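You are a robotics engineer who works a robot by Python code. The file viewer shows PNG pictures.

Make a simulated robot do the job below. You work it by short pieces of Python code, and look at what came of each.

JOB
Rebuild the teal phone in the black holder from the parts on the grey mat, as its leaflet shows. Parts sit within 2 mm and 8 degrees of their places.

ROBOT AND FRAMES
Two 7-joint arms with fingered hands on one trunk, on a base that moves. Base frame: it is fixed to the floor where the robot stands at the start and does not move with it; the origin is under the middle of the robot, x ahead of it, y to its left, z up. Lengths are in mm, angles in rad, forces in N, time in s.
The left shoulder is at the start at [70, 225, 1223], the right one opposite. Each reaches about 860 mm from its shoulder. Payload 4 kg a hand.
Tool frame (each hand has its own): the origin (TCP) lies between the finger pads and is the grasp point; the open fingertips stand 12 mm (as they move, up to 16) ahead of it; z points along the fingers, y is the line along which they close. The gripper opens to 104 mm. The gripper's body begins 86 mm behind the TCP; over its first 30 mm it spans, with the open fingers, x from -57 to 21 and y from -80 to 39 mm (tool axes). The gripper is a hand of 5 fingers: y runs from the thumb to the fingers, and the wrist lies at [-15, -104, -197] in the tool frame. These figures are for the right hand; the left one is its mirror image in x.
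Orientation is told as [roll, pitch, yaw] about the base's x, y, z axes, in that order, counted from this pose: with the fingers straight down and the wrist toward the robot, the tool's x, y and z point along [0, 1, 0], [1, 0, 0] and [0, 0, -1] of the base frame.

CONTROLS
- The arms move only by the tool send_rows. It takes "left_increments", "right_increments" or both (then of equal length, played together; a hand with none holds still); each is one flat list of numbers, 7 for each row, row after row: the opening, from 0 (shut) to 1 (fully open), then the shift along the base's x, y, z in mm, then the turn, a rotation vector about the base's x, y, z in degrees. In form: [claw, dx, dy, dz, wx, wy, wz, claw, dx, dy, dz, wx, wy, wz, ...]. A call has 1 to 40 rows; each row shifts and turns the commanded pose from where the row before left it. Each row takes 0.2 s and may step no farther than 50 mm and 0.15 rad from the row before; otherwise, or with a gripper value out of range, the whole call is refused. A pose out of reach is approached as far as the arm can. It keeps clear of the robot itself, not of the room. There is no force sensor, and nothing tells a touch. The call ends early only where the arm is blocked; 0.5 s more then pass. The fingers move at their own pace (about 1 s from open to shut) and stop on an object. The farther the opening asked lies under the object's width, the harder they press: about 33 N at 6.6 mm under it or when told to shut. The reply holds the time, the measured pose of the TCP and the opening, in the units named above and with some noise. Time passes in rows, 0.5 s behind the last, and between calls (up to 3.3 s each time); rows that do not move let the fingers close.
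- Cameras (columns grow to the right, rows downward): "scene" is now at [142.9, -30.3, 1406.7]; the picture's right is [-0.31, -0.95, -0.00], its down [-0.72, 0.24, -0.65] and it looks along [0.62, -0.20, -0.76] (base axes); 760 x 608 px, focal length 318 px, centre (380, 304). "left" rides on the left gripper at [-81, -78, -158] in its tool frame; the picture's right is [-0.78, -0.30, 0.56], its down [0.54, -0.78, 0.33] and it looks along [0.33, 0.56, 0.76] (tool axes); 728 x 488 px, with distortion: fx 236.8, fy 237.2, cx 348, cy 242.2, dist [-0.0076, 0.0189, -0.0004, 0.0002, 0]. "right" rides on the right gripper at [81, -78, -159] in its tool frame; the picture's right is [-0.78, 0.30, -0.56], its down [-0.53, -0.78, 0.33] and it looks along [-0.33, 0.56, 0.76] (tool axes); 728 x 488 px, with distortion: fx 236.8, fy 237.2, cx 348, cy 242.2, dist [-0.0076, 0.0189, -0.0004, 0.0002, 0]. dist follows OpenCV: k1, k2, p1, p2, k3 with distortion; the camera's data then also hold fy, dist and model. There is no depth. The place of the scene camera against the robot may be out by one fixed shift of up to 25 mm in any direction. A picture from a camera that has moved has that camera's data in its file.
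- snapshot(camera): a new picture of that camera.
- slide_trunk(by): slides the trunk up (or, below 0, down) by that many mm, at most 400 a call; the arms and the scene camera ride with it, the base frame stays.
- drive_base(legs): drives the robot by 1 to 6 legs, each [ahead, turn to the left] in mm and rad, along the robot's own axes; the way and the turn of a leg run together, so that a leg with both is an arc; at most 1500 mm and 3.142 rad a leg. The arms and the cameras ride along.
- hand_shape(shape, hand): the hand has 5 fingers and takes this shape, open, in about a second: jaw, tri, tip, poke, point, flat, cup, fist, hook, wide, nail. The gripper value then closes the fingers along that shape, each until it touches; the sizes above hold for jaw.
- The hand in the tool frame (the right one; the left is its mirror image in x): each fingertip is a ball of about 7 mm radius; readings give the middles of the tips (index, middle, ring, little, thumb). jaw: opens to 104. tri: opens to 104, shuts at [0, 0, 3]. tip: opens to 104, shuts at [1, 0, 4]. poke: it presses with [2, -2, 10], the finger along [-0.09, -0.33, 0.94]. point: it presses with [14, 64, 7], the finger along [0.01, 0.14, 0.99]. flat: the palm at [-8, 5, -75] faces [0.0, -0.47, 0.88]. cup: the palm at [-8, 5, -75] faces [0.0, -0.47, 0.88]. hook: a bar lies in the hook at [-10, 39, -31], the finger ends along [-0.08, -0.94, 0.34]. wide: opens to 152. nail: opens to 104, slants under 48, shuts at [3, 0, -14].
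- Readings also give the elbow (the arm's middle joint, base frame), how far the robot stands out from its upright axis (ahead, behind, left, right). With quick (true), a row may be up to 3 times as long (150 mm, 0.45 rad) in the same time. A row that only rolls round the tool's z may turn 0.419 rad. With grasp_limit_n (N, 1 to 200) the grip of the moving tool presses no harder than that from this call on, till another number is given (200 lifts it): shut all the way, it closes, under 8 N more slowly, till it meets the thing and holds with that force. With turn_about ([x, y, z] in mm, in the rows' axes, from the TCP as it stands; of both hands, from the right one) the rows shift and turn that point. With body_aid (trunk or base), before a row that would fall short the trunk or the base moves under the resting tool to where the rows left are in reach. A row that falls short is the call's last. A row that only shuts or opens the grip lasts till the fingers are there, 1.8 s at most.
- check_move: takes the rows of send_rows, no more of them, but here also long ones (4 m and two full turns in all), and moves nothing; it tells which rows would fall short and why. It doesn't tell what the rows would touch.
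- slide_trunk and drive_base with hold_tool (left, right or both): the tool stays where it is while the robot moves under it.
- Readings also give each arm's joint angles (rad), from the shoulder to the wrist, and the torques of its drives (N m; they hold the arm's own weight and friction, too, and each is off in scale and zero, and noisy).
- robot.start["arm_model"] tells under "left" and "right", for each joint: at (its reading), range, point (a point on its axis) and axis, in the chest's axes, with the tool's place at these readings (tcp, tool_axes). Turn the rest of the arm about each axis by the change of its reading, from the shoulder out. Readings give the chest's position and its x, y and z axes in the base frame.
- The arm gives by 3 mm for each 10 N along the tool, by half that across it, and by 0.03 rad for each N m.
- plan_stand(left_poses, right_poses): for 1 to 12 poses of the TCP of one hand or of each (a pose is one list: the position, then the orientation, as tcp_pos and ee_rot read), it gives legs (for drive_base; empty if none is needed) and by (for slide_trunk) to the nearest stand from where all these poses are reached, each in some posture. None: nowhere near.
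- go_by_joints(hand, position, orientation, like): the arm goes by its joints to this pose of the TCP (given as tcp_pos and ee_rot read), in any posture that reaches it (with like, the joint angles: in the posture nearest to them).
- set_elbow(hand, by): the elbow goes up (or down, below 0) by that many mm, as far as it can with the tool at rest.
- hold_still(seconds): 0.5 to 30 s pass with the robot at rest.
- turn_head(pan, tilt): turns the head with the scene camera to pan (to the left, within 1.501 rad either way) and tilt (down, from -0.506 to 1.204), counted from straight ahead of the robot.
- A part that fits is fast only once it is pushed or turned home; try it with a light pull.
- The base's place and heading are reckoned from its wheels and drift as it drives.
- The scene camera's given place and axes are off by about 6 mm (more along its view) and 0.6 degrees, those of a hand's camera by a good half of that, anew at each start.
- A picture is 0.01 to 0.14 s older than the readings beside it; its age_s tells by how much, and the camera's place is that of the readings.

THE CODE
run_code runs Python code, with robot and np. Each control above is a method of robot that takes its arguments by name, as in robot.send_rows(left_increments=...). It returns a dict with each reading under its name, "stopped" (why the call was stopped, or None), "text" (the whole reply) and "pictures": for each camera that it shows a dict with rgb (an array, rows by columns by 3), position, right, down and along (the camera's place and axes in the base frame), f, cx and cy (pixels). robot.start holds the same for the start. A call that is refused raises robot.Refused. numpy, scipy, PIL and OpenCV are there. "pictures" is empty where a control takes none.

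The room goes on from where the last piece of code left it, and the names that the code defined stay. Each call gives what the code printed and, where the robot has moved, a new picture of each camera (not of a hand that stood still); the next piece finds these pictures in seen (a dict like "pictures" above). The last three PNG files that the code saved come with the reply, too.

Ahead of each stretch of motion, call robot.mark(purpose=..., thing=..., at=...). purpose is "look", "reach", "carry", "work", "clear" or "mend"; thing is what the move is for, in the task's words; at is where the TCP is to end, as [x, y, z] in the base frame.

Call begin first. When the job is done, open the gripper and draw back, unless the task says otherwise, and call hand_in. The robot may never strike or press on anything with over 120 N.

Request:
begin()

```text
The code runs in /workdir/runs/start0.
time_s: 0.0
left_tcp_pos: [610.7, 3.7, 1072.9]
left_ee_rot: [0.001, 0.0, 0.0]
left_finger_gap: 103.6
left_shape: jaw
left_fingertips: [[-6.2, 57.8, 3.9], [10.8, 59.5, 3.9], [27.9, 59.7, -0.2], [43.6, 56.6, -18.8], [0.4, -59.9, 2.3]]
left_joint angles: [1.196, 0.14, -0.901, 1.553, 0.518, -1.789, 0.915]
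left_joint torques: [16.88, 0.24, 3.83, 2.16, -0.57, 0.64, 0.07]
left_elbow: [382.3, 256.5, 1116.7]
right_tcp_pos: [431.5, -432.3, 1059.8]
right_ee_rot: [0.0, -0.001, -0.002]
right_finger_gap: 103.6
right_shape: jaw
right_fingertips: [[6.2, 58.5, 2.8], [-11.0, 59.2, 4.4], [-28.4, 59.4, -0.4], [-43.3, 57.1, -19.3], [-0.5, -59.1, 2.0]]
right_joint angles: [-0.133, 2.56, -0.536, 2.145, 0.344, 0.066, 2.03]
right_joint torques: [4.08, 9.06, 4.19, -4.82, 0.02, -0.44, 0.07]
right_elbow: [123.6, -414.4, 1489.5]
trunk travel left (down, up): [-718.0, 222.0]
robot x, y, heading: [2.0, -1.6, -0.003]
stands out: [687.0, 270.0, 328.0, 498.0]
chest position: [0.3, -0.3, 1222.4]
chest axes: [[1.0, 0.0, -0.0002], [0.0, 1.0, 0.0001], [0.0002, -0.0001, 1.0]]
head pan, tilt: [-0.314, 0.866]
at 0 s; pictures: scene, right, left
```

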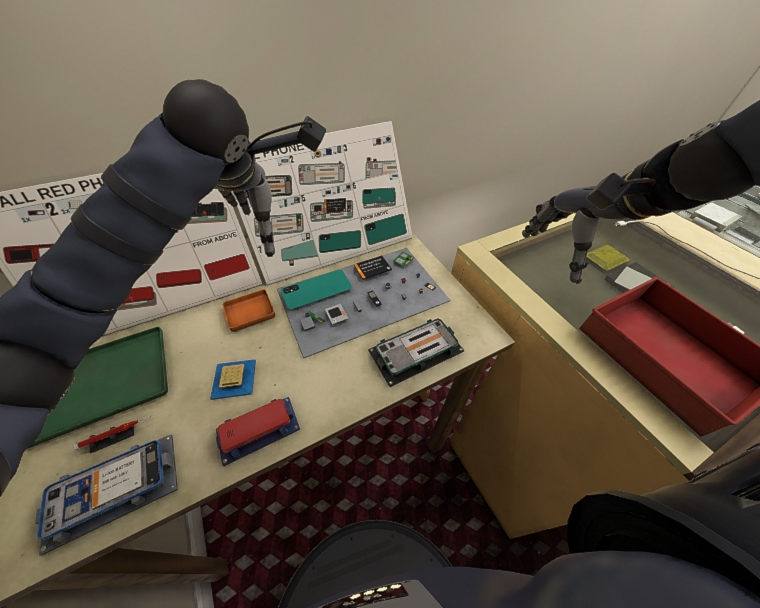

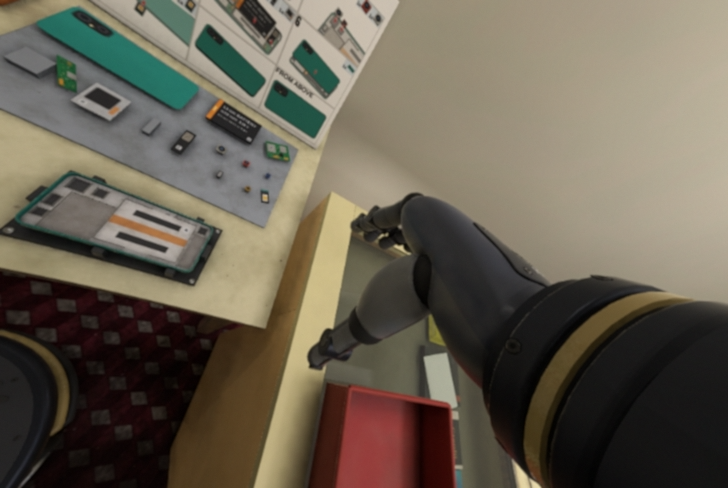

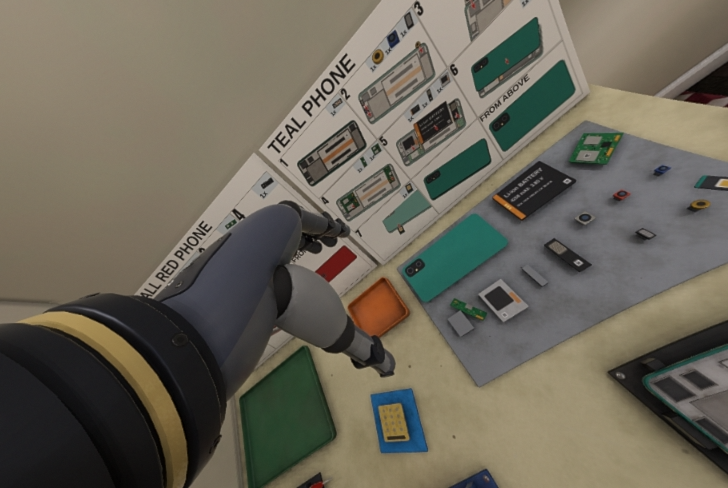

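```python
import numpy as np, cv2, json
from PIL import Image
S=robot.start
print(S.keys())
for k,v in S.items():
    if k not in('pictures',): print(k, v)
for c,p in S['pictures'].items():
    print(c,{k:v for k,v in p.items() if k!='rgb'}, p['rgb'].shape)
def crop(img,box,s,name):
    x0,y0,x1,y1=box
    im=cv2.resize(img[y0:y1,x0:x1],None,fx=s,fy=s,interpolation=cv2.INTER_CUBIC)
    Image.fromarray(im).save(name)
crop(S['pictures']['scene']['rgb'],(240,110,480,400),4,'a.png')
crop(S['pictures']['left']['rgb'],(250,0,600,280),4,'b.png')
crop(S['pictures']['left']['rgb'],(390,110,728,400),4,'c.png')
```

```text
dict_keys(['stopped', 'text', 'time_s', 'left_tcp_pos', 'left_ee_rot', 'left_finger_gap', 'left_shape', 'left_fingertips', 'left_joint angles', 'left_joint torques', 'left_elbow', 'right_tcp_pos', 'right_ee_rot', 'right_finger_gap', 'right_shape', 'right_fingertips', 'right_joint angles', 'right_joint torques', 'right_elbow', 'trunk travel left (down, up)', 'robot x, y, heading', 'stands out', 'chest position', 'chest axes', 'head pan, tilt', 'pictures', 'arm_model'])
stopped None
text time_s: 0.0
left_tcp_pos: [610.7, 3.7, 1072.9]
left_ee_rot: [0.001, 0.0, 0.0]
left_finger_gap: 103.6
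left_shape: jaw
left_fingertips: [[-6.2, 57.8, 3.9], [10.8, 59.5, 3.9], [27.9, 59.7, -0.2], [43.6, 56.6, -18.8], [0.4, -59.9, 2.3]]
left_joint angles: [1.196, 0.14, -0.901, 1.553, 0.518, -1.789, 0.915]
left_joint torques: [16.88, 0.24, 3.83, 2.16, -0.57, 0.64, 0.07]
left_elbow: [382.3, 256.5, 1116.7]
right_tcp_pos: [431.5, -432.3, 1059.8]
right_ee_rot: [0.0, -0.001, -0.002]
right_finger_gap: 103.6
right_shape: jaw
right_fingertips: [[6.2, 58.5, 2.8], [-11.0, 59.2, 4.4], [-28.4, 59.4, -0.4], [-43.3, 57.1, -19.3], [-0.5, -59.1, 2.0]]
right_joint angles: [-0.133, 2.56, -0.536, 2.145, 0.344, 0.066, 2.03]
right_joint torques: [4.08, 9.06, 4.19, -4.82, 0.02, -0.44, 0.07]
right_elbow: [123.6, -414.4, 1489.5]
trunk travel left (down, up): [-718.0, 222.0]
robot x, y, heading: [2.0, -1.6, -0.003]
stands out: [687.0, 270.0, 328.0, 498.0]
chest position: [0.3, -0.3, 1222.4]
chest axes: [[1.0, 0.0, -0.0002], [0.0, 1.0, 0.0001], [0.0002, -0.0001, 1.0]]
head pan, tilt: [-0.314, 0.866]
time_s 0.0
left_tcp_pos [610.7, 3.7, 1072.9]
left_ee_rot [0.001, 0.0, 0.0]
left_finger_gap 103.6
left_shape jaw
left_fingertips [[-6.2, 57.8, 3.9], [10.8, 59.5, 3.9], [27.9, 59.7, -0.2], [43.6, 56.6, -18.8], [0.4, -59.9, 2.3]]
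left_joint angles [1.196, 0.14, -0.901, 1.553, 0.518, -1.789, 0.915]
left_joint torques [16.88, 0.24, 3.83, 2.16, -0.57, 0.64, 0.07]
left_elbow [382.3, 256.5, 1116.7]
right_tcp_pos [431.5, -432.3, 1059.8]
right_ee_rot [0.0, -0.001, -0.002]
right_finger_gap 103.6
right_shape jaw
right_fingertips [[6.2, 58.5, 2.8], [-11.0, 59.2, 4.4], [-28.4, 59.4, -0.4], [-43.3, 57.1, -19.3], [-0.5, -59.1, 2.0]]
right_joint angles [-0.133, 2.56, -0.536, 2.145, 0.344, 0.066, 2.03]
right_joint torques [4.08, 9.06, 4.19, -4.82, 0.02, -0.44, 0.07]
right_elbow [123.6, -414.4, 1489.5]
trunk travel left (down, up) [-718.0, 222.0]
robot x, y, heading [2.0, -1.6, -0.003]
stands out [687.0, 270.0, 328.0, 498.0]
chest position [0.3, -0.3, 1222.4]
chest axes [[1.0, 0.0, -0.0002], [0.0, 1.0, 0.0001], [0.0002, -0.0001, 1.0]]
head pan, tilt [-0.314, 0.866]
arm_model {'left': {'at': [1.19607, 0.14032, -0.90129, 1.55334, 0.51854, -1.78879, 0.9149], 'range': [[-1.15192, 2.96706], [-0.40143, 2.56563], [-2.56563, 2.56563], [0.03491, 2.51327], [-2.86234, 2.86234], [-2.00713, 2.00713], [-3.00197, 3.00197]], 'point': [[69.8, 155.2, 0.1], [69.8, 225.2, 0.0], [161.0, 239.0, -35.8], [380.5, 255.8, -108.7], [433.0, 182.1, -63.5], [505.8, 19.0, 48.5], [538.9, 19.0, 4.6]], 'axis': [[0.0, -1.0, 0.0001], [0.3658, 0.0001, 0.9307], [-0.9215, -0.1399, 0.3622], [-0.206, -0.6146, -0.7615], [-0.3451, 0.7738, -0.5311], [-0.6328, -0.6098, -0.4772], [-0.6021, -0.0001, 0.7984]], 'slides': [False, False, False, False, False, False, False], 'tcp': [610.3, 4.0, -148.7], 'tool_axes': [[0.0, 1.0, 0.0001], [1.0, 0.0, 0.0004], [0.0004, 0.0001, -1.0]]}, 'right': {'at': [-0.13247, 2.55987, -0.53617, 2.14571, 0.34366, 0.0665, 2.02929], 'range': [[-1.15192, 2.96706], [-0.40143, 2.56563], [-2.56563, 2.56563], [0.03491, 2.51327], [-2.86234,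 2.86234], [-2.00713, 2.00713], [-3.00197, 3.00197]], 'point': [[69.8, -154.8, 0.1], [69.8, -224.8, 0.1], [80.7, -279.2, 82.1], [122.5, -414.6, 265.6], [195.1, -434.4, 198.0], [326.7, -446.9, 33.8], [359.8, -446.9, -10.2]], 'axis': [[0.0, -1.0, 0.0001], [-0.9913, 0.0, 0.132], [0.1103, -0.5493, 0.8283], [0.5687, 0.7184, 0.4007], [0.6241, -0.0595, -0.7791], [0.716, 0.4428, 0.5397], [0.602, 0.0, -0.7985]], 'slides': [False, False, False, False, False, False, False], 'tcp': [431.1, -431.9, -163.5], 'tool_axes': [[-0.0001, 1.0, -0.0001], [1.0, 0.0001, 0.0002], [0.0002, -0.0001, -1.0]]}}
scene {'position': array([ 142.9,  -30.3, 1406.7]), 'right': array([-3.089e-01, -9.511e-01, -1.000e-04]), 'down': array([-0.7244,  0.2353, -0.648 ]), 'along': array([ 0.6163, -0.2001, -0.7616]), 'f': 318.0, 'cx': 380.0, 'cy': 304.0, 'age_s': 0.026} (608, 760, 3)
right {'position': array([ 354.7, -351. , 1217.5]), 'right': array([ 0.2951, -0.7755,  0.5582]), 'down': array([-0.7772, -0.5346, -0.3317]), 'along': array([ 0.5557, -0.3359, -0.7605]), 'f': 236.8, 'cx': 348.0, 'cy': 242.2, 'fy': 237.2, 'dist': array([-0.0076,  0.0189, -0.0004,  0.0002,  0.    ]), 'model': 'radial', 'age_s': 0.045} (488, 728, 3)
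left {'position': array([ 534. ,  -77.8, 1232.8]), 'right': array([-0.2958, -0.7758, -0.5575]), 'down': array([-0.7765,  0.5351, -0.3326]), 'along': array([ 0.5564,  0.3345, -0.7606]), 'f': 236.8, 'cx': 348.0, 'cy': 242.2, 'fy': 237.2, 'dist': array([-0.0076,  0.0189, -0.0004,  0.0002,  0.    ]), 'model': 'radial', 'age_s': 0.026} (488, 728, 3)
at 0 s; pictures: a.png, b.png, c.png
```

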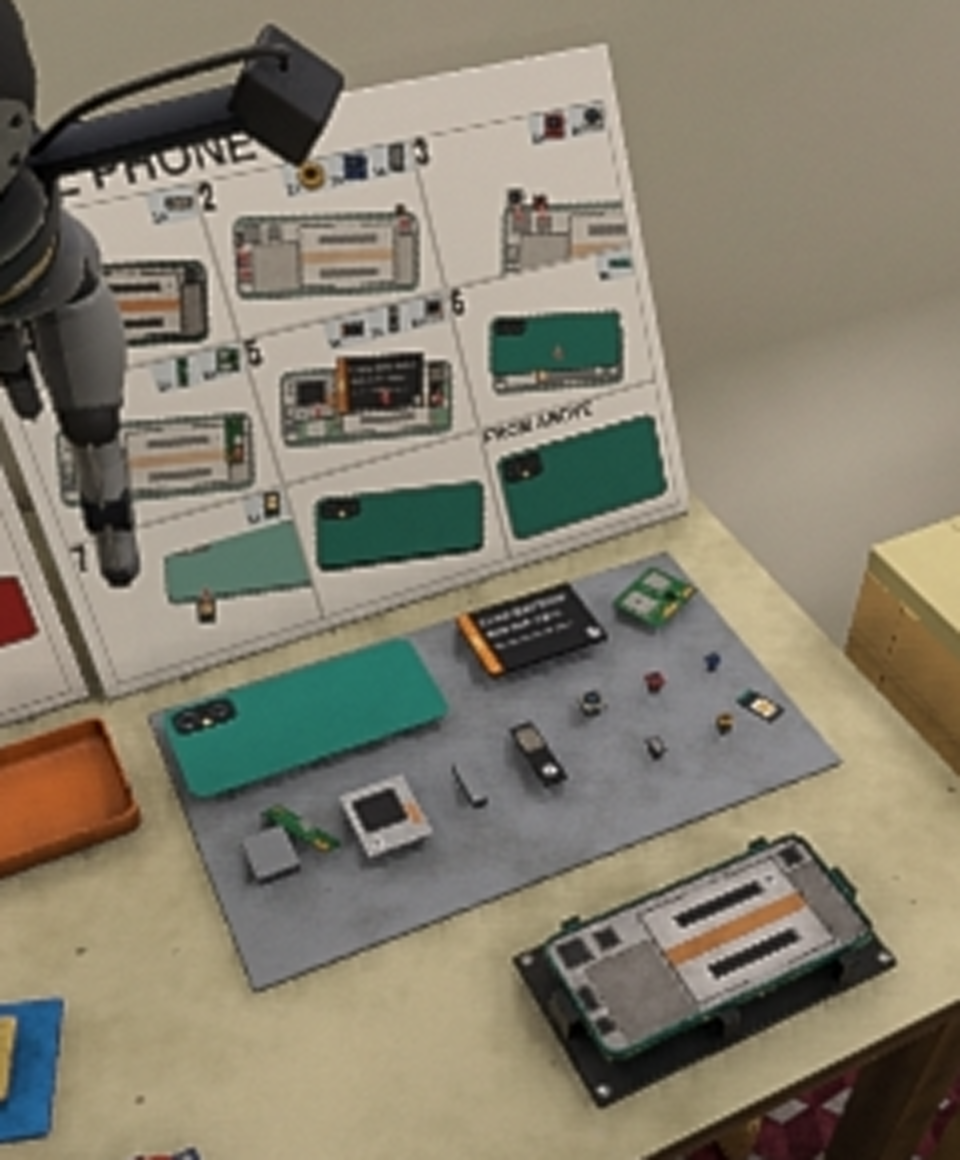

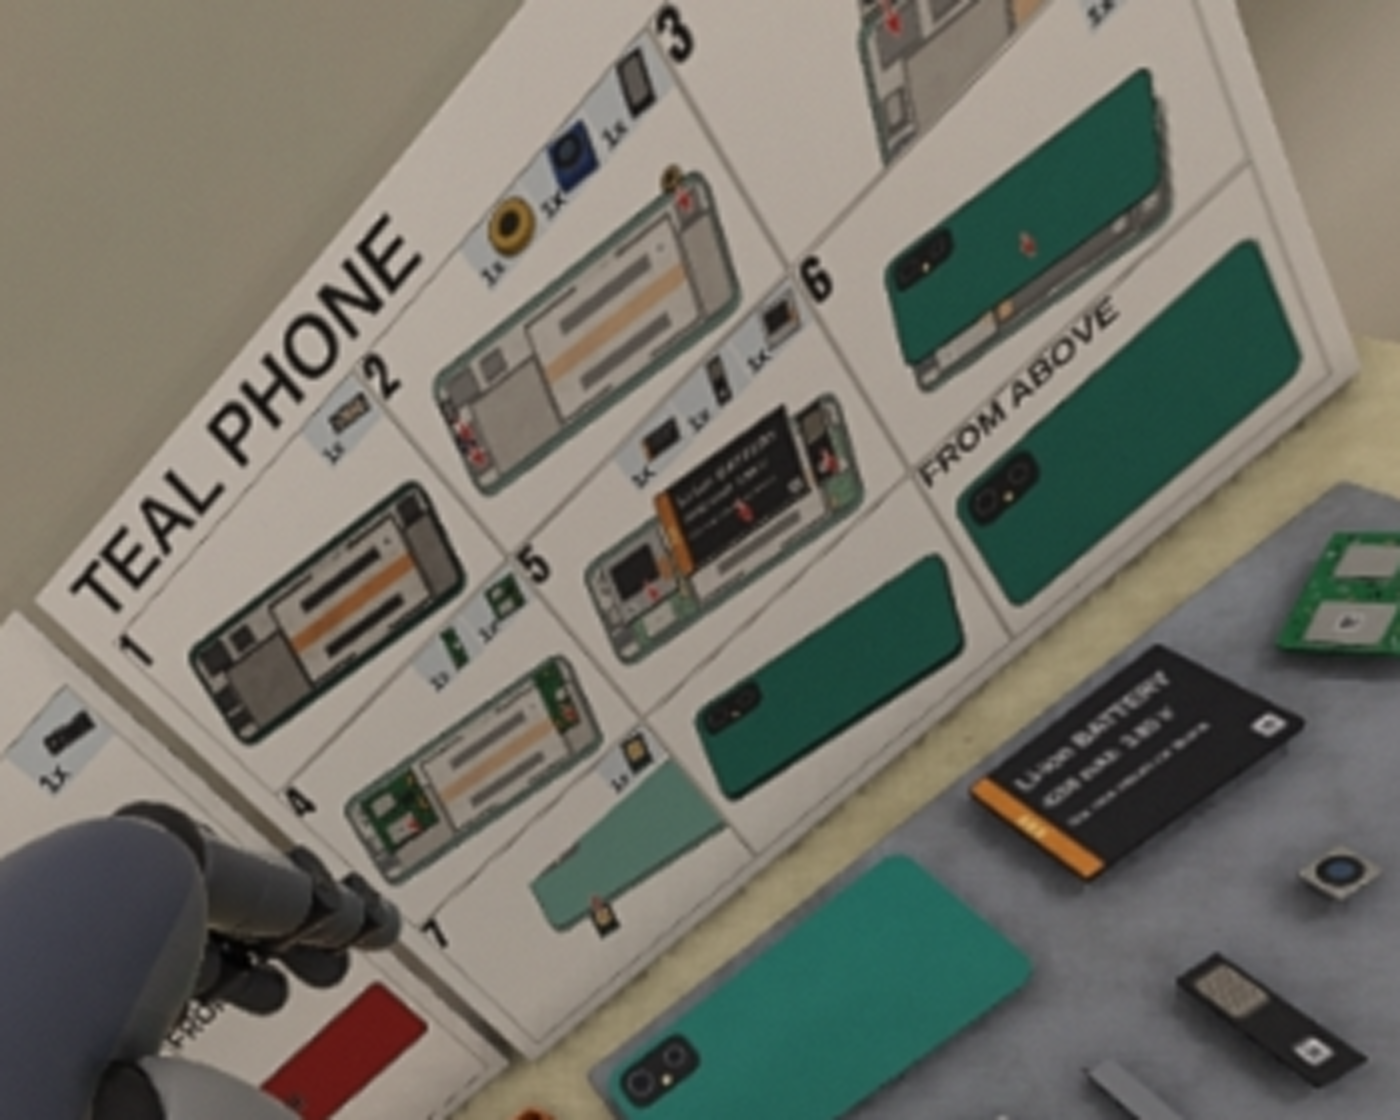

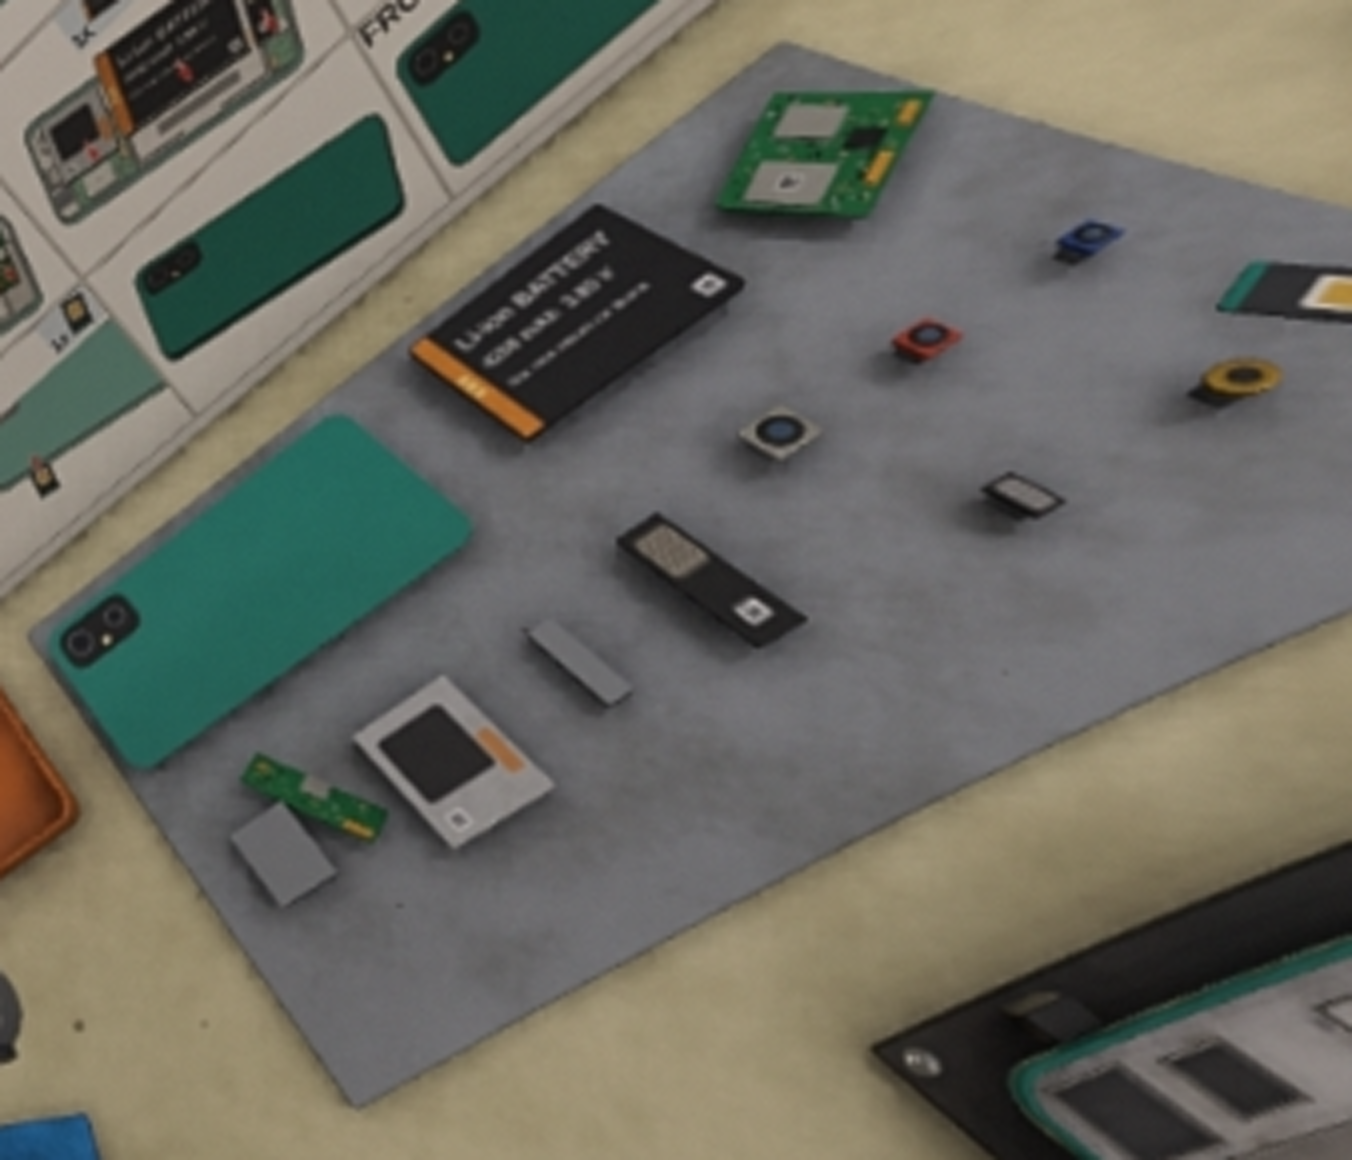

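```python
import time
def snap(cam,n=8):
    ps=[]
    for i in range(n):
        r=robot.snapshot(camera=cam)
        ps.append(r['pictures'][cam])
    p=dict(ps[-1])
    p['rgb']=np.mean([q['rgb'].astype(np.float32) for q in ps],0)
    for k in('position','right','down','along'):
        p[k]=np.mean([np.array(q[k],float) for q in ps],0)
    p['sd']=np.std([q['rgb'].astype(np.float32) for q in ps],0).mean()
    p['possd']=np.std([q['position'] for q in ps],0)
    return p
t=time.time()
P0={c:snap(c,8) for c in('scene','left','right')}
print(time.time()-t)
for c in P0: print(c,P0[c]['sd'],P0[c]['possd'],P0[c]['position'])
r=robot.snapshot(camera='left'); print(r['text'])
def crop(img,box,s,name,gain=1.0):
    x0,y0,x1,y1=box
    im=cv2.resize(np.asarray(img,np.float32)[y0:y1,x0:x1],None,fx=s,fy=s,interpolation=cv2.INTER_LANCZOS4)
    Image.fromarray(np.clip(im*gain,0,255).astype(np.uint8)).save(name)
crop(P0['right']['rgb'],(0,0,340,300),4,'a.png',1.2)
crop(P0['left']['rgb'],(430,230,610,350),7,'b.png',1.3)
crop(P0['scene']['rgb'],(270,240,470,390),6,'c.png',1.1)
```

```text
20.67784881591797
scene 0.68961215 [0.00000000e+00 3.55271368e-15 2.27373675e-13] [ 142.9  -30.3 1406.7]
left 5.561518 [0. 0. 0.] [ 534.   -77.8 1232.8]
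right 6.1737337 [5.68434189e-14 0.00000000e+00 0.00000000e+00] [ 354.7 -351.  1217.5]
taken
at 0 s; pictures: a.png, b.png, c.png
```

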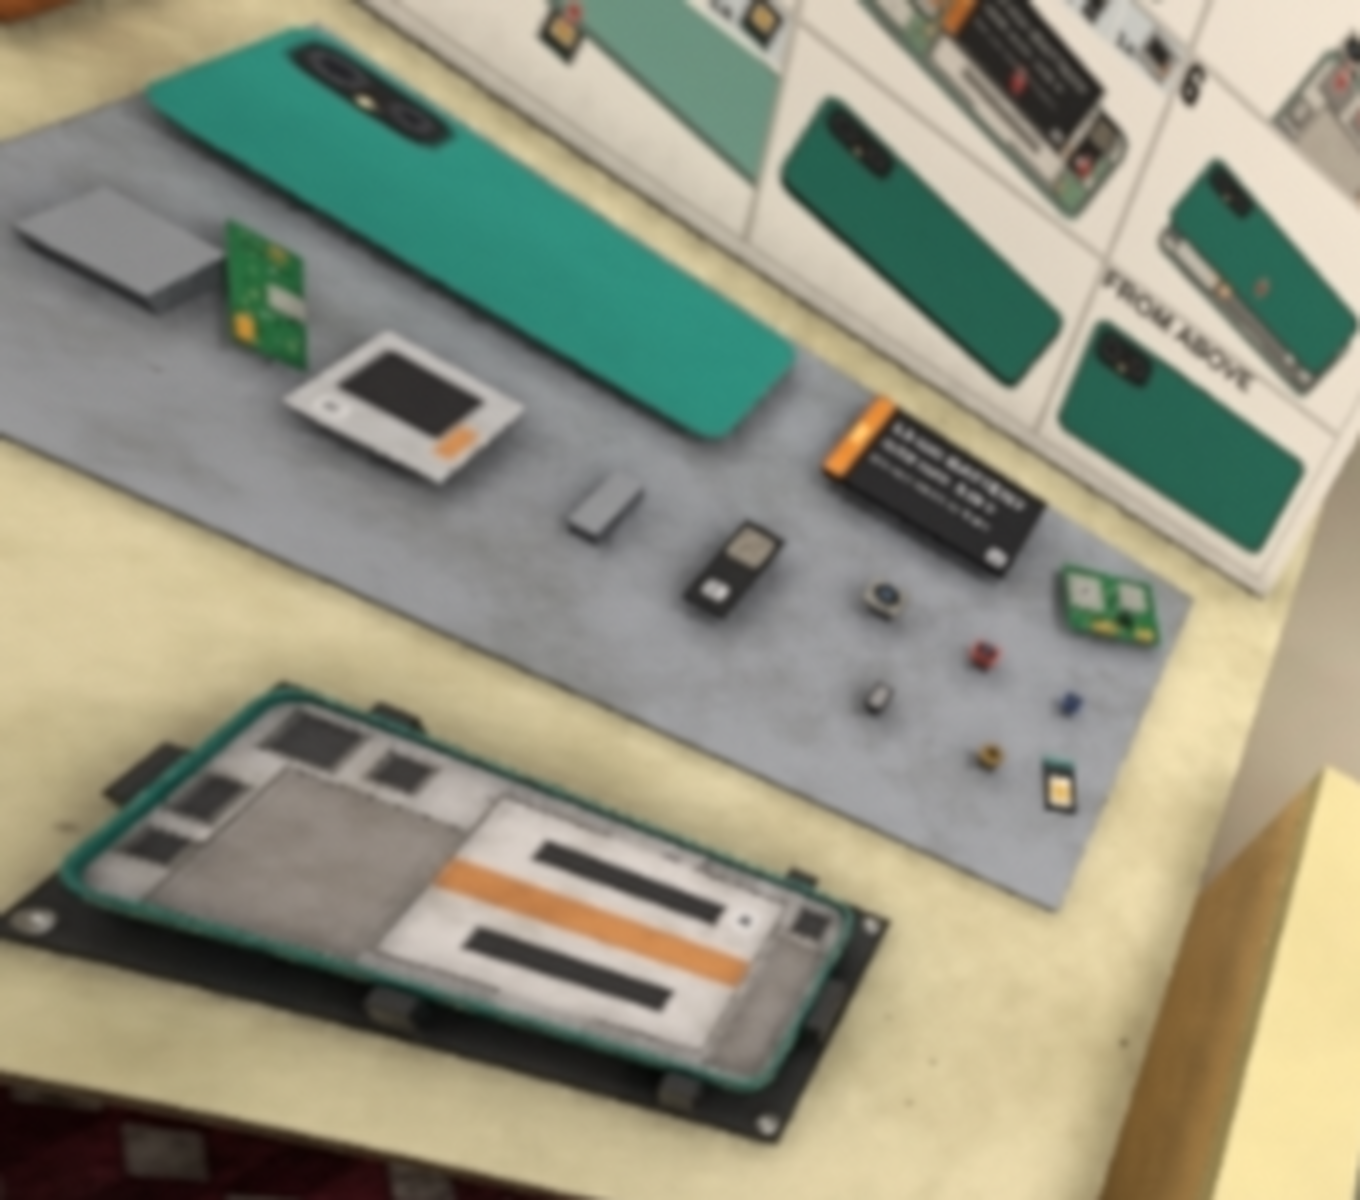

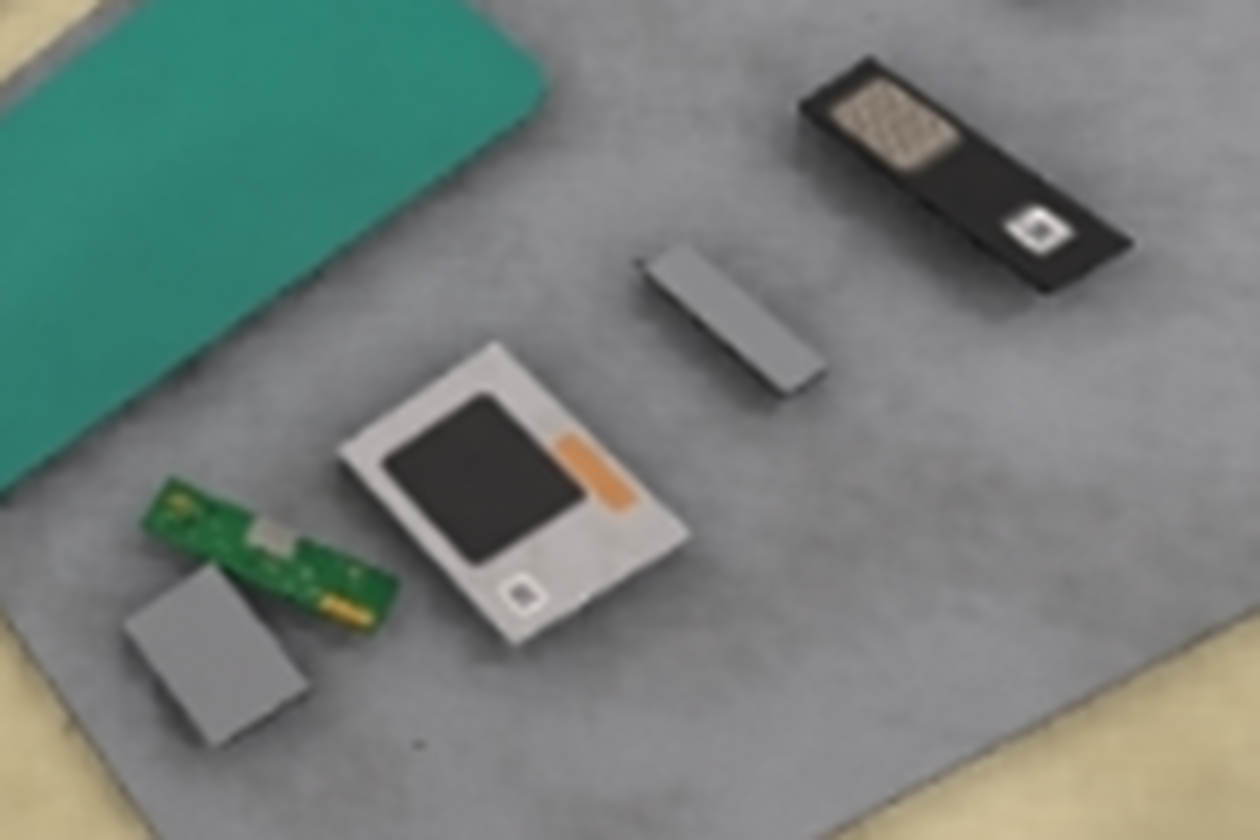

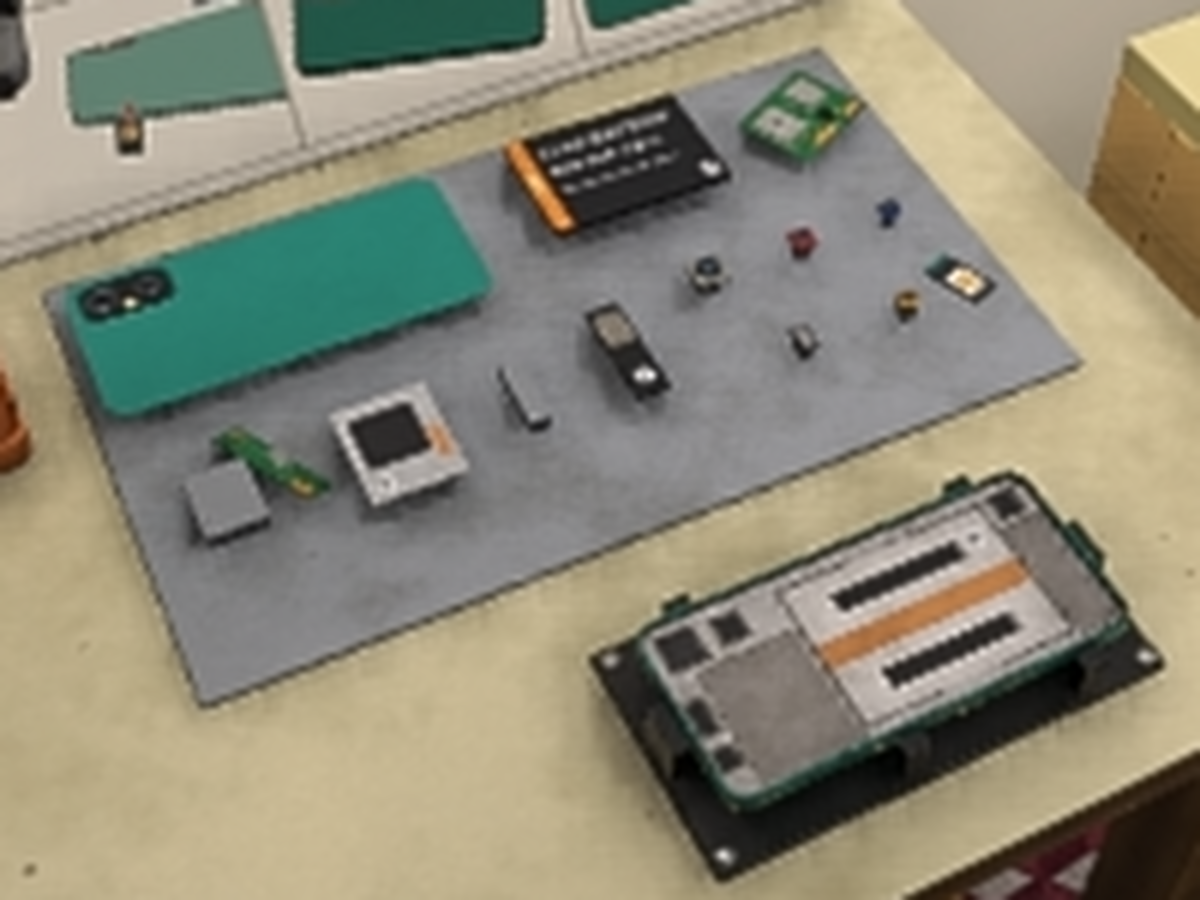

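```python
from scipy.spatial.transform import Rotation as Rot
from scipy.optimize import least_squares
def camR(p): 
    M=np.stack([p['right'],p['down'],p['along']],1).astype(float)
    u,s,vt=np.linalg.svd(M); return u@vt
def K_of(p): return np.array([[p['f'],0,p['cx']],[0,p.get('fy',p['f']),p['cy']],[0,0,1.]])
def D_of(p): return np.array(p.get('dist',np.zeros(5)),float)
def ray(p,uv):
    xy=cv2.undistortPoints(np.array(uv,float).reshape(-1,1,2),K_of(p),D_of(p)).reshape(-1,2)
    d=np.c_[xy,np.ones(len(xy))]@camR(p).T
    d/=np.linalg.norm(d,axis=1,keepdims=True)
    return d
def proj(p,X):
    X=np.array(X,float).reshape(-1,3)
    c=(X-p['position'])@camR(p)
    x=c[:,0]/c[:,2]; y=c[:,1]/c[:,2]; k1,k2,p1,p2,k3=D_of(p); r2=x*x+y*y
    g=1+k1*r2+k2*r2*r2+k3*r2**3
    xd=x*g+2*p1*x*y+p2*(r2+2*x*x); yd=y*g+p1*(r2+2*y*y)+2*p2*x*y
    K=K_of(p)
    return np.c_[K[0,0]*xd+K[0,2],K[1,1]*yd+K[1,2]]
def onz(p,uv,z):
    d=ray(p,uv); t=(z-p['position'][2])/d[:,2]
    return p['position']+d*t[:,None]
def tri(obs):
    A=np.zeros((3,3));b=np.zeros(3)
    for p,uv in obs:
        d=ray(p,uv)[0]; M=np.eye(3)-np.outer(d,d); A+=M; b+=M@p['position']
    X=np.linalg.solve(A,b)
    return X,[np.round(proj(p,X)[0]-uv,1) for p,uv in obs]
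def un(pt,box,s): return np.array([(pt[0]+.5)/s-.5+box[0],(pt[1]+.5)/s-.5+box[1]])
sc=lambda pt:un(pt,(270,240),6); rt=lambda pt:un(pt,(0,0),4); lf=lambda pt:un(pt,(390,110),4)
pts={'matNL':dict(scene=sc((203,707)),left=lf((357,1106))),
'matFR':dict(scene=sc((817,47)),left=lf((782,42)),right=rt((1192,598))),
'matNR':dict(scene=sc((1082,364)),right=rt((1056,910))),
'matFL':dict(scene=sc((43,294)),left=lf((28,636))),
'screwFL':dict(scene=sc((611,660)),left=lf((921,1061))),
'screwNL':dict(scene=sc((725,856)),right=rt((34,919))),
'screwNR':dict(scene=sc((1147,657)),right=rt((767,1124))),
'silver':dict(scene=sc((707,270)),left=lf((779,430)),right=rt((885,595))),
'red':dict(scene=sc((802,239)),left=lf((929,334)),right=rt((985,653))),
'blue':dict(scene=sc((889,209)),left=lf((1093,235)),right=rt((1071,703))),
'gold':dict(scene=sc((906,300)),left=lf((1243,375)),right=rt((990,754))),
'ear':dict(scene=sc((804,338)),left=lf((1023,493)),right=rt((878,695))),
'spkQR':dict(scene=sc((645,374)),left=lf((753,611)),right=rt((715,590))),
'batQR':dict(scene=sc((711,168)),left=lf((708,286)),right=rt((996,557))),
'shQR':dict(scene=sc((384,486)),left=lf((458,819)),right=rt((331,406))),
'flash':dict(scene=sc((130,302)),left=lf((105,641)),right=rt((366,101))),
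}
for k,o in pts.items():
    X,e=tri([(P0[c],uv) for c,uv in o.items()]); print(k,X.round(1),e)
    if 'left' in o and 'right' in o: 
        X,e=tri([(P0[c],o[c]) for c in('left','right')]); print('    LR',X.round(1),e)
```

```text
matNL [511.6   4.3 838.7] [array([ 5.1, -0.3]), array([-8.1,  1.4])]
matFR [ 774.8 -323.7  827.7] [array([4.2, 2.4]), array([-5.7, -1.4]), array([-1.8, -3.4])]
    LR [ 772.  -329.7  823.4] [array([ 0.2, -1.4]), array([-0.8,  0.4])]
matNR [ 581.4 -360.3  803.7] [array([1.4, 1.9]), array([ 0.8, -3.1])]
matFL [709.6  32.5 850.1] [array([5.1, 0.7]), array([-6.5,  1.4])]
screwFL [ 486.1 -129.9  844.5] [array([ 3.2, -1.1]), array([-8.8,  1.8])]
screwNL [ 412.6 -144.8  811.5] [array([2.3, 2.6]), array([ 1.7, -6.2])]
screwNR [ 440.4 -317.1  811.9] [array([2.2, 1.9]), array([ 0.4, -4.2])]
silver [ 646.3 -224.9  838.7] [array([4.6, 2.2]), array([-6.7, -1.6]), array([-2.6, -4.2])]
    LR [ 642.9 -230.5  835.3] [array([ 0. , -1.2]), array([-0.9,  0.3])]
red [ 652.1 -268.5  838.2] [array([4.5, 1.9]), array([-7.3, -1.2]), array([-2.3, -3.9])]
    LR [ 649.  -274.2  834.9] [array([ 0.1, -1.1]), array([-0.7,  0.3])]
blue [ 657.1 -309.3  838.6] [array([4.3, 2. ]), array([-7.7, -1.2]), array([-2.1, -3.8])]
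    LR [ 654.4 -315.1  834.4] [array([ 0.2, -1.2]), array([-0.7,  0.3])]
gold [ 607.7 -296.2  838.3] [array([4.4, 1.7]), array([-9.7, -1.4]), array([-2.5, -3.8])]
    LR [ 604.8 -301.9  834.9] [array([ 0.1, -1.5]), array([-0.9,  0.3])]
ear [ 601.4 -249.5  837.8] [array([4.4, 1.8]), array([-8.1, -1.9]), array([-2.8, -3.9])]
    LR [ 598.3 -254.8  834.7] [array([ 0. , -1.5]), array([-1.1,  0.3])]
spkQR [ 601.2 -183.7  837.7] [array([4.8, 2.4]), array([-6.8, -2.4]), array([-3.4, -4.9])]
    LR [ 597.7 -189.1  834. ] [array([-0. , -1.5]), array([-1.3,  0.3])]
batQR [ 701.  -245.   839.9] [array([4.3, 2.4]), array([-5.8, -2. ]), array([-2.3, -3.8])]
    LR [ 697.8 -250.4  836.1] [array([ 0.1, -1.6]), array([-1.1,  0.4])]
shQR [581.  -76.5 833.7] [array([5.8, 2.6]), array([-7.1, -2.5]), array([-5.8, -6.5])]
    LR [576.4 -83.2 832.4] [array([ 0. , -1.4]), array([-2.1, -0.1])]
flash [702.2   1.6 831.4] [array([5.6, 3.9]), array([-5.3, -2.4]), array([-5.1, -7.4])]
    LR [695.9  -5.6 829.9] [array([ 0.1, -1.2]), array([-2.1, -0.2])]
at 0 s; pictures: none, as the robot has not moved
```

```python
# scene shift
def res(x):
    p=dict(P0['scene']); p['position']=P0['scene']['position']+x[:3]
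    out=[]
    for i,(k,o) in enumerate(pts.items()):
        X=x[3+3*i:6+3*i]
        for c,uv in o.items():
            out+=list(proj(p if c=='scene' else P0[c],X)[0]-uv)
    return np.array(out)
x0=np.r_[np.zeros(3),np.concatenate([tri([(P0[c],uv) for c,uv in o.items()])[0] for o in pts.values()])]
s=least_squares(res,x0); print(s.x[:3],np.sqrt((s.fun**2).mean()))
for i,k in enumerate(pts): print(k,s.x[3+3*i:6+3*i].round(1))
PS=dict(P0['scene']); PS['position']=P0['scene']['position']+s.x[:3]
def rect(p,o,ex,ey,w,h,res_,interp=cv2.INTER_CUBIC):
    # o: top-left corner, ex: picture right, ey: picture down (unit vectors), w,h in mm, res_ px per mm
    u=(np.arange(int(w*res_))+.5)/res_; v=(np.arange(int(h*res_))+.5)/res_
    U,V=np.meshgrid(u,v)
    X=np.array(o,float)+U[...,None]*np.array(ex,float)+V[...,None]*np.array(ey,float)
    uv=proj(p,X.reshape(-1,3)).reshape(U.shape+(2,)).astype(np.float32)
    return cv2.remap(np.asarray(p['rgb'],np.float32),uv[...,0],uv[...,1],interp)
def save(im,name,g=1.0): Image.fromarray(np.clip(im*g,0,255).astype(np.uint8)).save(name)
sa=lambda pt:un(pt,(240,110),4); lb=lambda pt:un(pt,(250,0),4)
L={}
for k,a,b in [('BL',(108,697),(530,1060)),('BR',(688,513),(1358,378)),('n6',(458,302),(817,281)),('n5',(253,351),(537,566)),('n2',(207,197),(381,378)),('n3',(421,152),(677,32))]:
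    L[k],e=tri([(PS,sa(a)),(P0['left'],lb(b))]); print(k,L[k].round(1),e)
A=np.array(list(L.values())); c=A.mean(0); n=np.linalg.svd(A-c)[2][2]; n*=-np.sign(n[0]); print(n)
ex=np.cross([0,0,1.],n); ex/=np.linalg.norm(ex); ey=np.cross(ex,n); print(ex,ey)
if ey[2]>0: ey=-ey
LEAF=(L['BL']-ey*290-ex*10,ex,ey)
save(rect(P0['left'],*LEAF,390,300,4),'a.png',1.4)
save(rect(PS,*LEAF,390,300,4),'b.png',1.1)
```

```text
[ -0.52363237 -18.55310098 -18.98815058] 0.647476026026511
matNL [509.5  -4.1 826.4]
matFR [ 771.7 -329.1  822.7]
matNR [ 568.6 -362.3  813.7]
matFL [713.1  25.  833.3]
screwFL [ 483.8 -139.8  827.3]
screwNL [ 404.8 -154.9  823.6]
screwNR [ 433.4 -320.8  818.5]
silver [ 642.8 -230.4  834.7]
red [ 648.8 -274.   834.1]
blue [ 654.1 -314.8  833.7]
gold [ 604.3 -301.7  834.1]
ear [ 598.  -254.8  833.7]
spkQR [ 597.6 -189.3  833.7]
batQR [ 697.7 -250.3  835.3]
shQR [576.9 -83.7 831.7]
flash [696.6  -6.8 830.6]
BL [734.5  46.5 835.4] [array([-0.1, -0. ]), array([ 0.1, -0. ])]
BR [ 804.3 -357.8  824. ] [array([-0.,  0.]), array([ 0., -0.])]
n6 [ 873.9 -216.2  969.6] [array([-0.6,  0.7]), array([ 0.7, -1.9])]
n5 [822.4 -82.8 991.7] [array([-0.6, -0. ]), array([ 0.8, -0.4])]
n2 [ 816.8  -75.7 1084.3] [array([-0.5, -0.3]), array([ 1., -0.])]
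n3 [ 936.7 -214.8 1036.9] [array([-0.1,  0.5]), array([-0.1, -1.3])]
[-0.86645374 -0.26662002  0.42210388]
[ 0.29410486 -0.95577316  0.        ] [-0.40343556 -0.1241428  -0.90654747]
at 0 s; pictures: a.png, b.png
```

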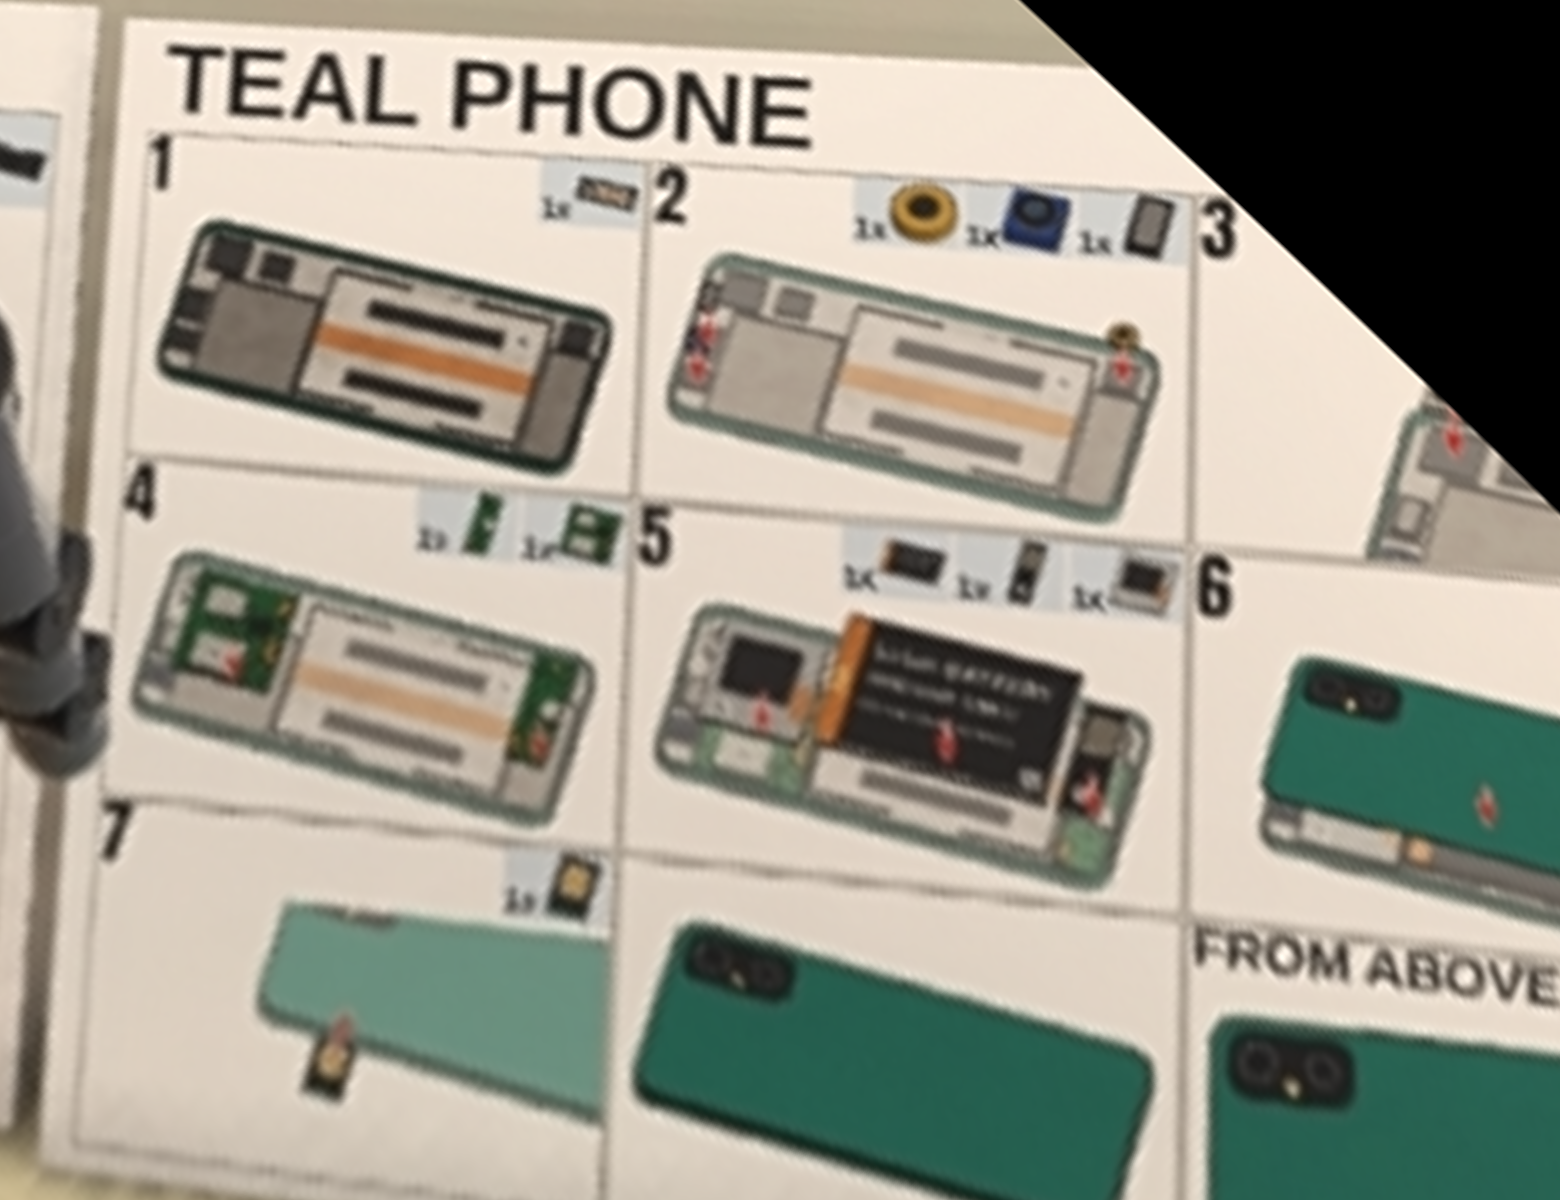

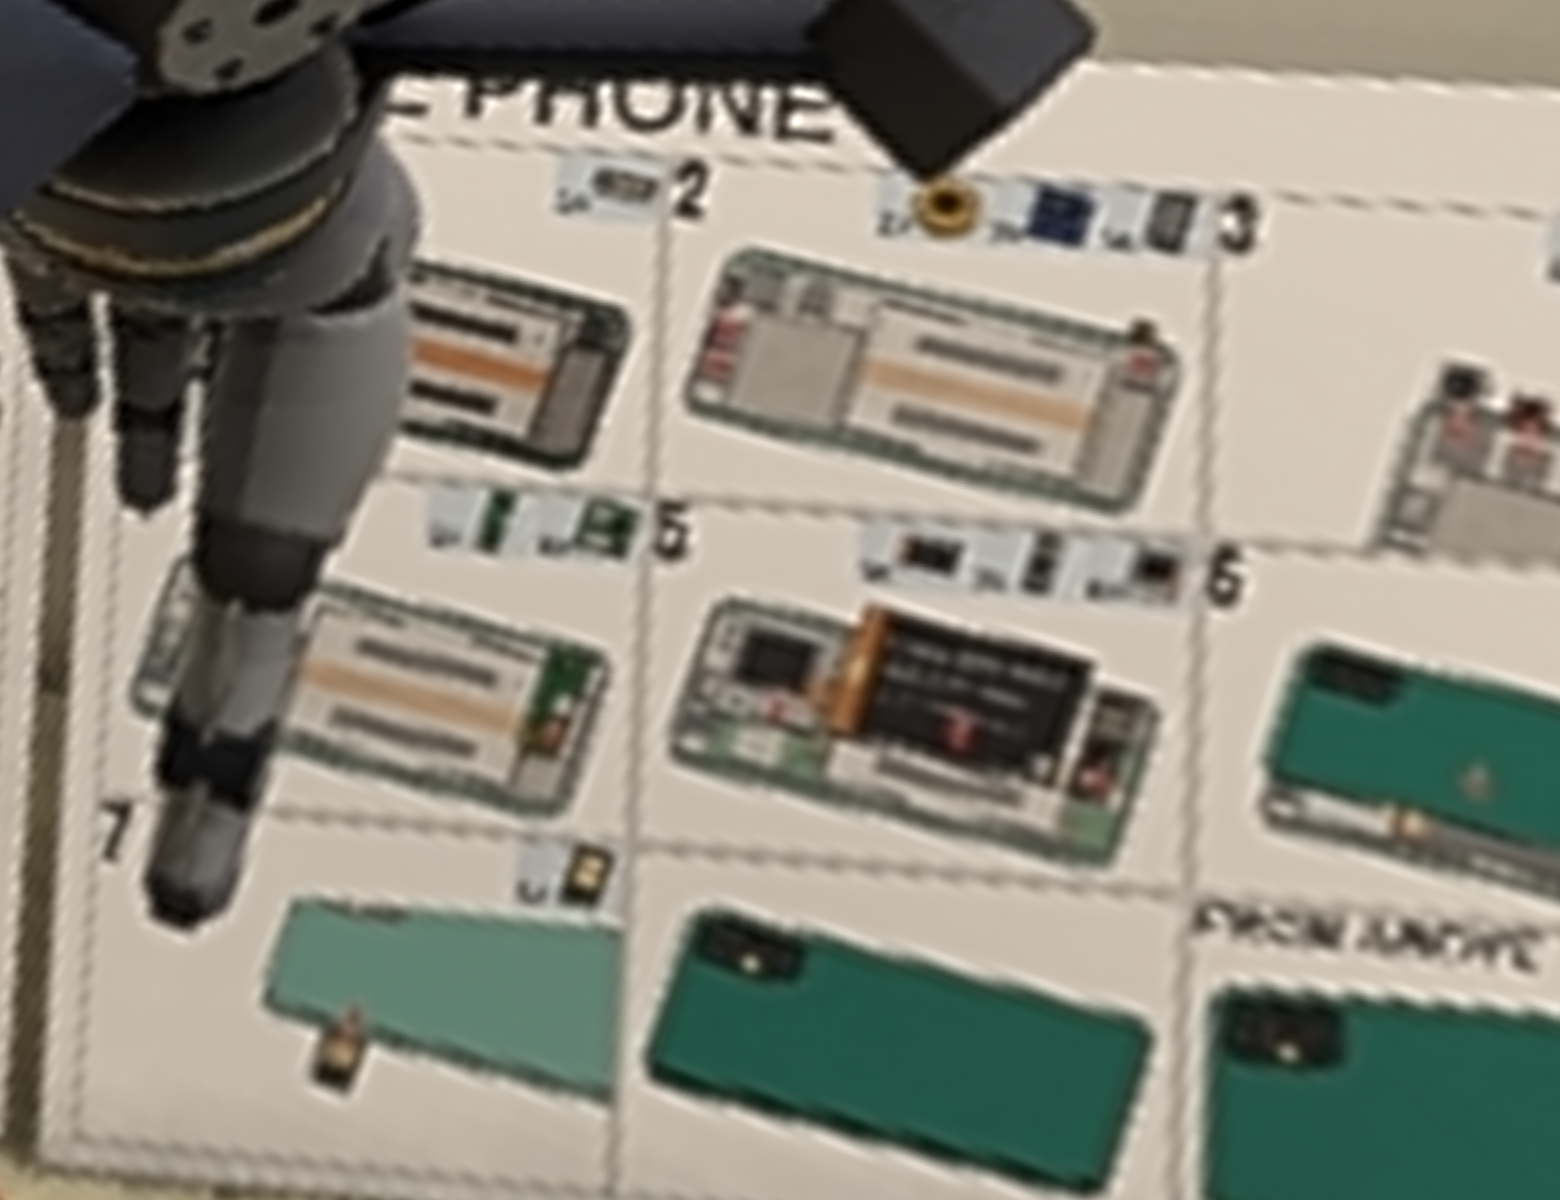

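```python
def top(p,cx,cy,z,w,h,r,yaw=0.0):
    # picture up = +x (turned by yaw), right = -y
    ex=np.array([np.sin(yaw),-np.cos(yaw),0]); ey=np.array([-np.cos(yaw),-np.sin(yaw),0])
    o=np.array([cx,cy,z])-ex*w/2-ey*h/2
    return rect(p,o,ex,ey,w,h,r)
def grid(im,cx,cy,w,h,r,step=10):
    im=np.clip(im,0,255).astype(np.uint8).copy()
    for y in np.arange(np.ceil((cy-w/2)/step)*step,cy+w/2,step):
        u=int(round((cy+w/2-y)*r)); cv2.line(im,(u,0),(u,8),(255,255,0),1); 
        if int(y)%(2*step)==0: cv2.putText(im,str(int(y)),(u-14,20),0,0.4,(255,255,0),1)
    for x in np.arange(np.ceil((cx-h/2)/step)*step,cx+h/2,step):
        v=int(round((cx+h/2-x)*r)); cv2.line(im,(0,v),(8,v),(255,255,0),1)
        if int(x)%(2*step)==0: cv2.putText(im,str(int(x)),(10,v+4),0,0.4,(255,255,0),1)
    return im
save(grid(top(P0['left'],640,-170,834,420,290,3.6)*1.3,640,-170,420,290,3.6),'a.png')
save(np.vstack([grid(top(P0['right'],460,-235,845,220,150,5),460,-235,220,150,5),grid(top(PS,460,-235,845,220,150,5),460,-235,220,150,5)]),'b.png')
save(grid(top(PS,600,-170,834,460,420,3),600,-170,460,420,3),'c.png')
```

```text
at 0 s; pictures: a.png, b.png, c.png
```

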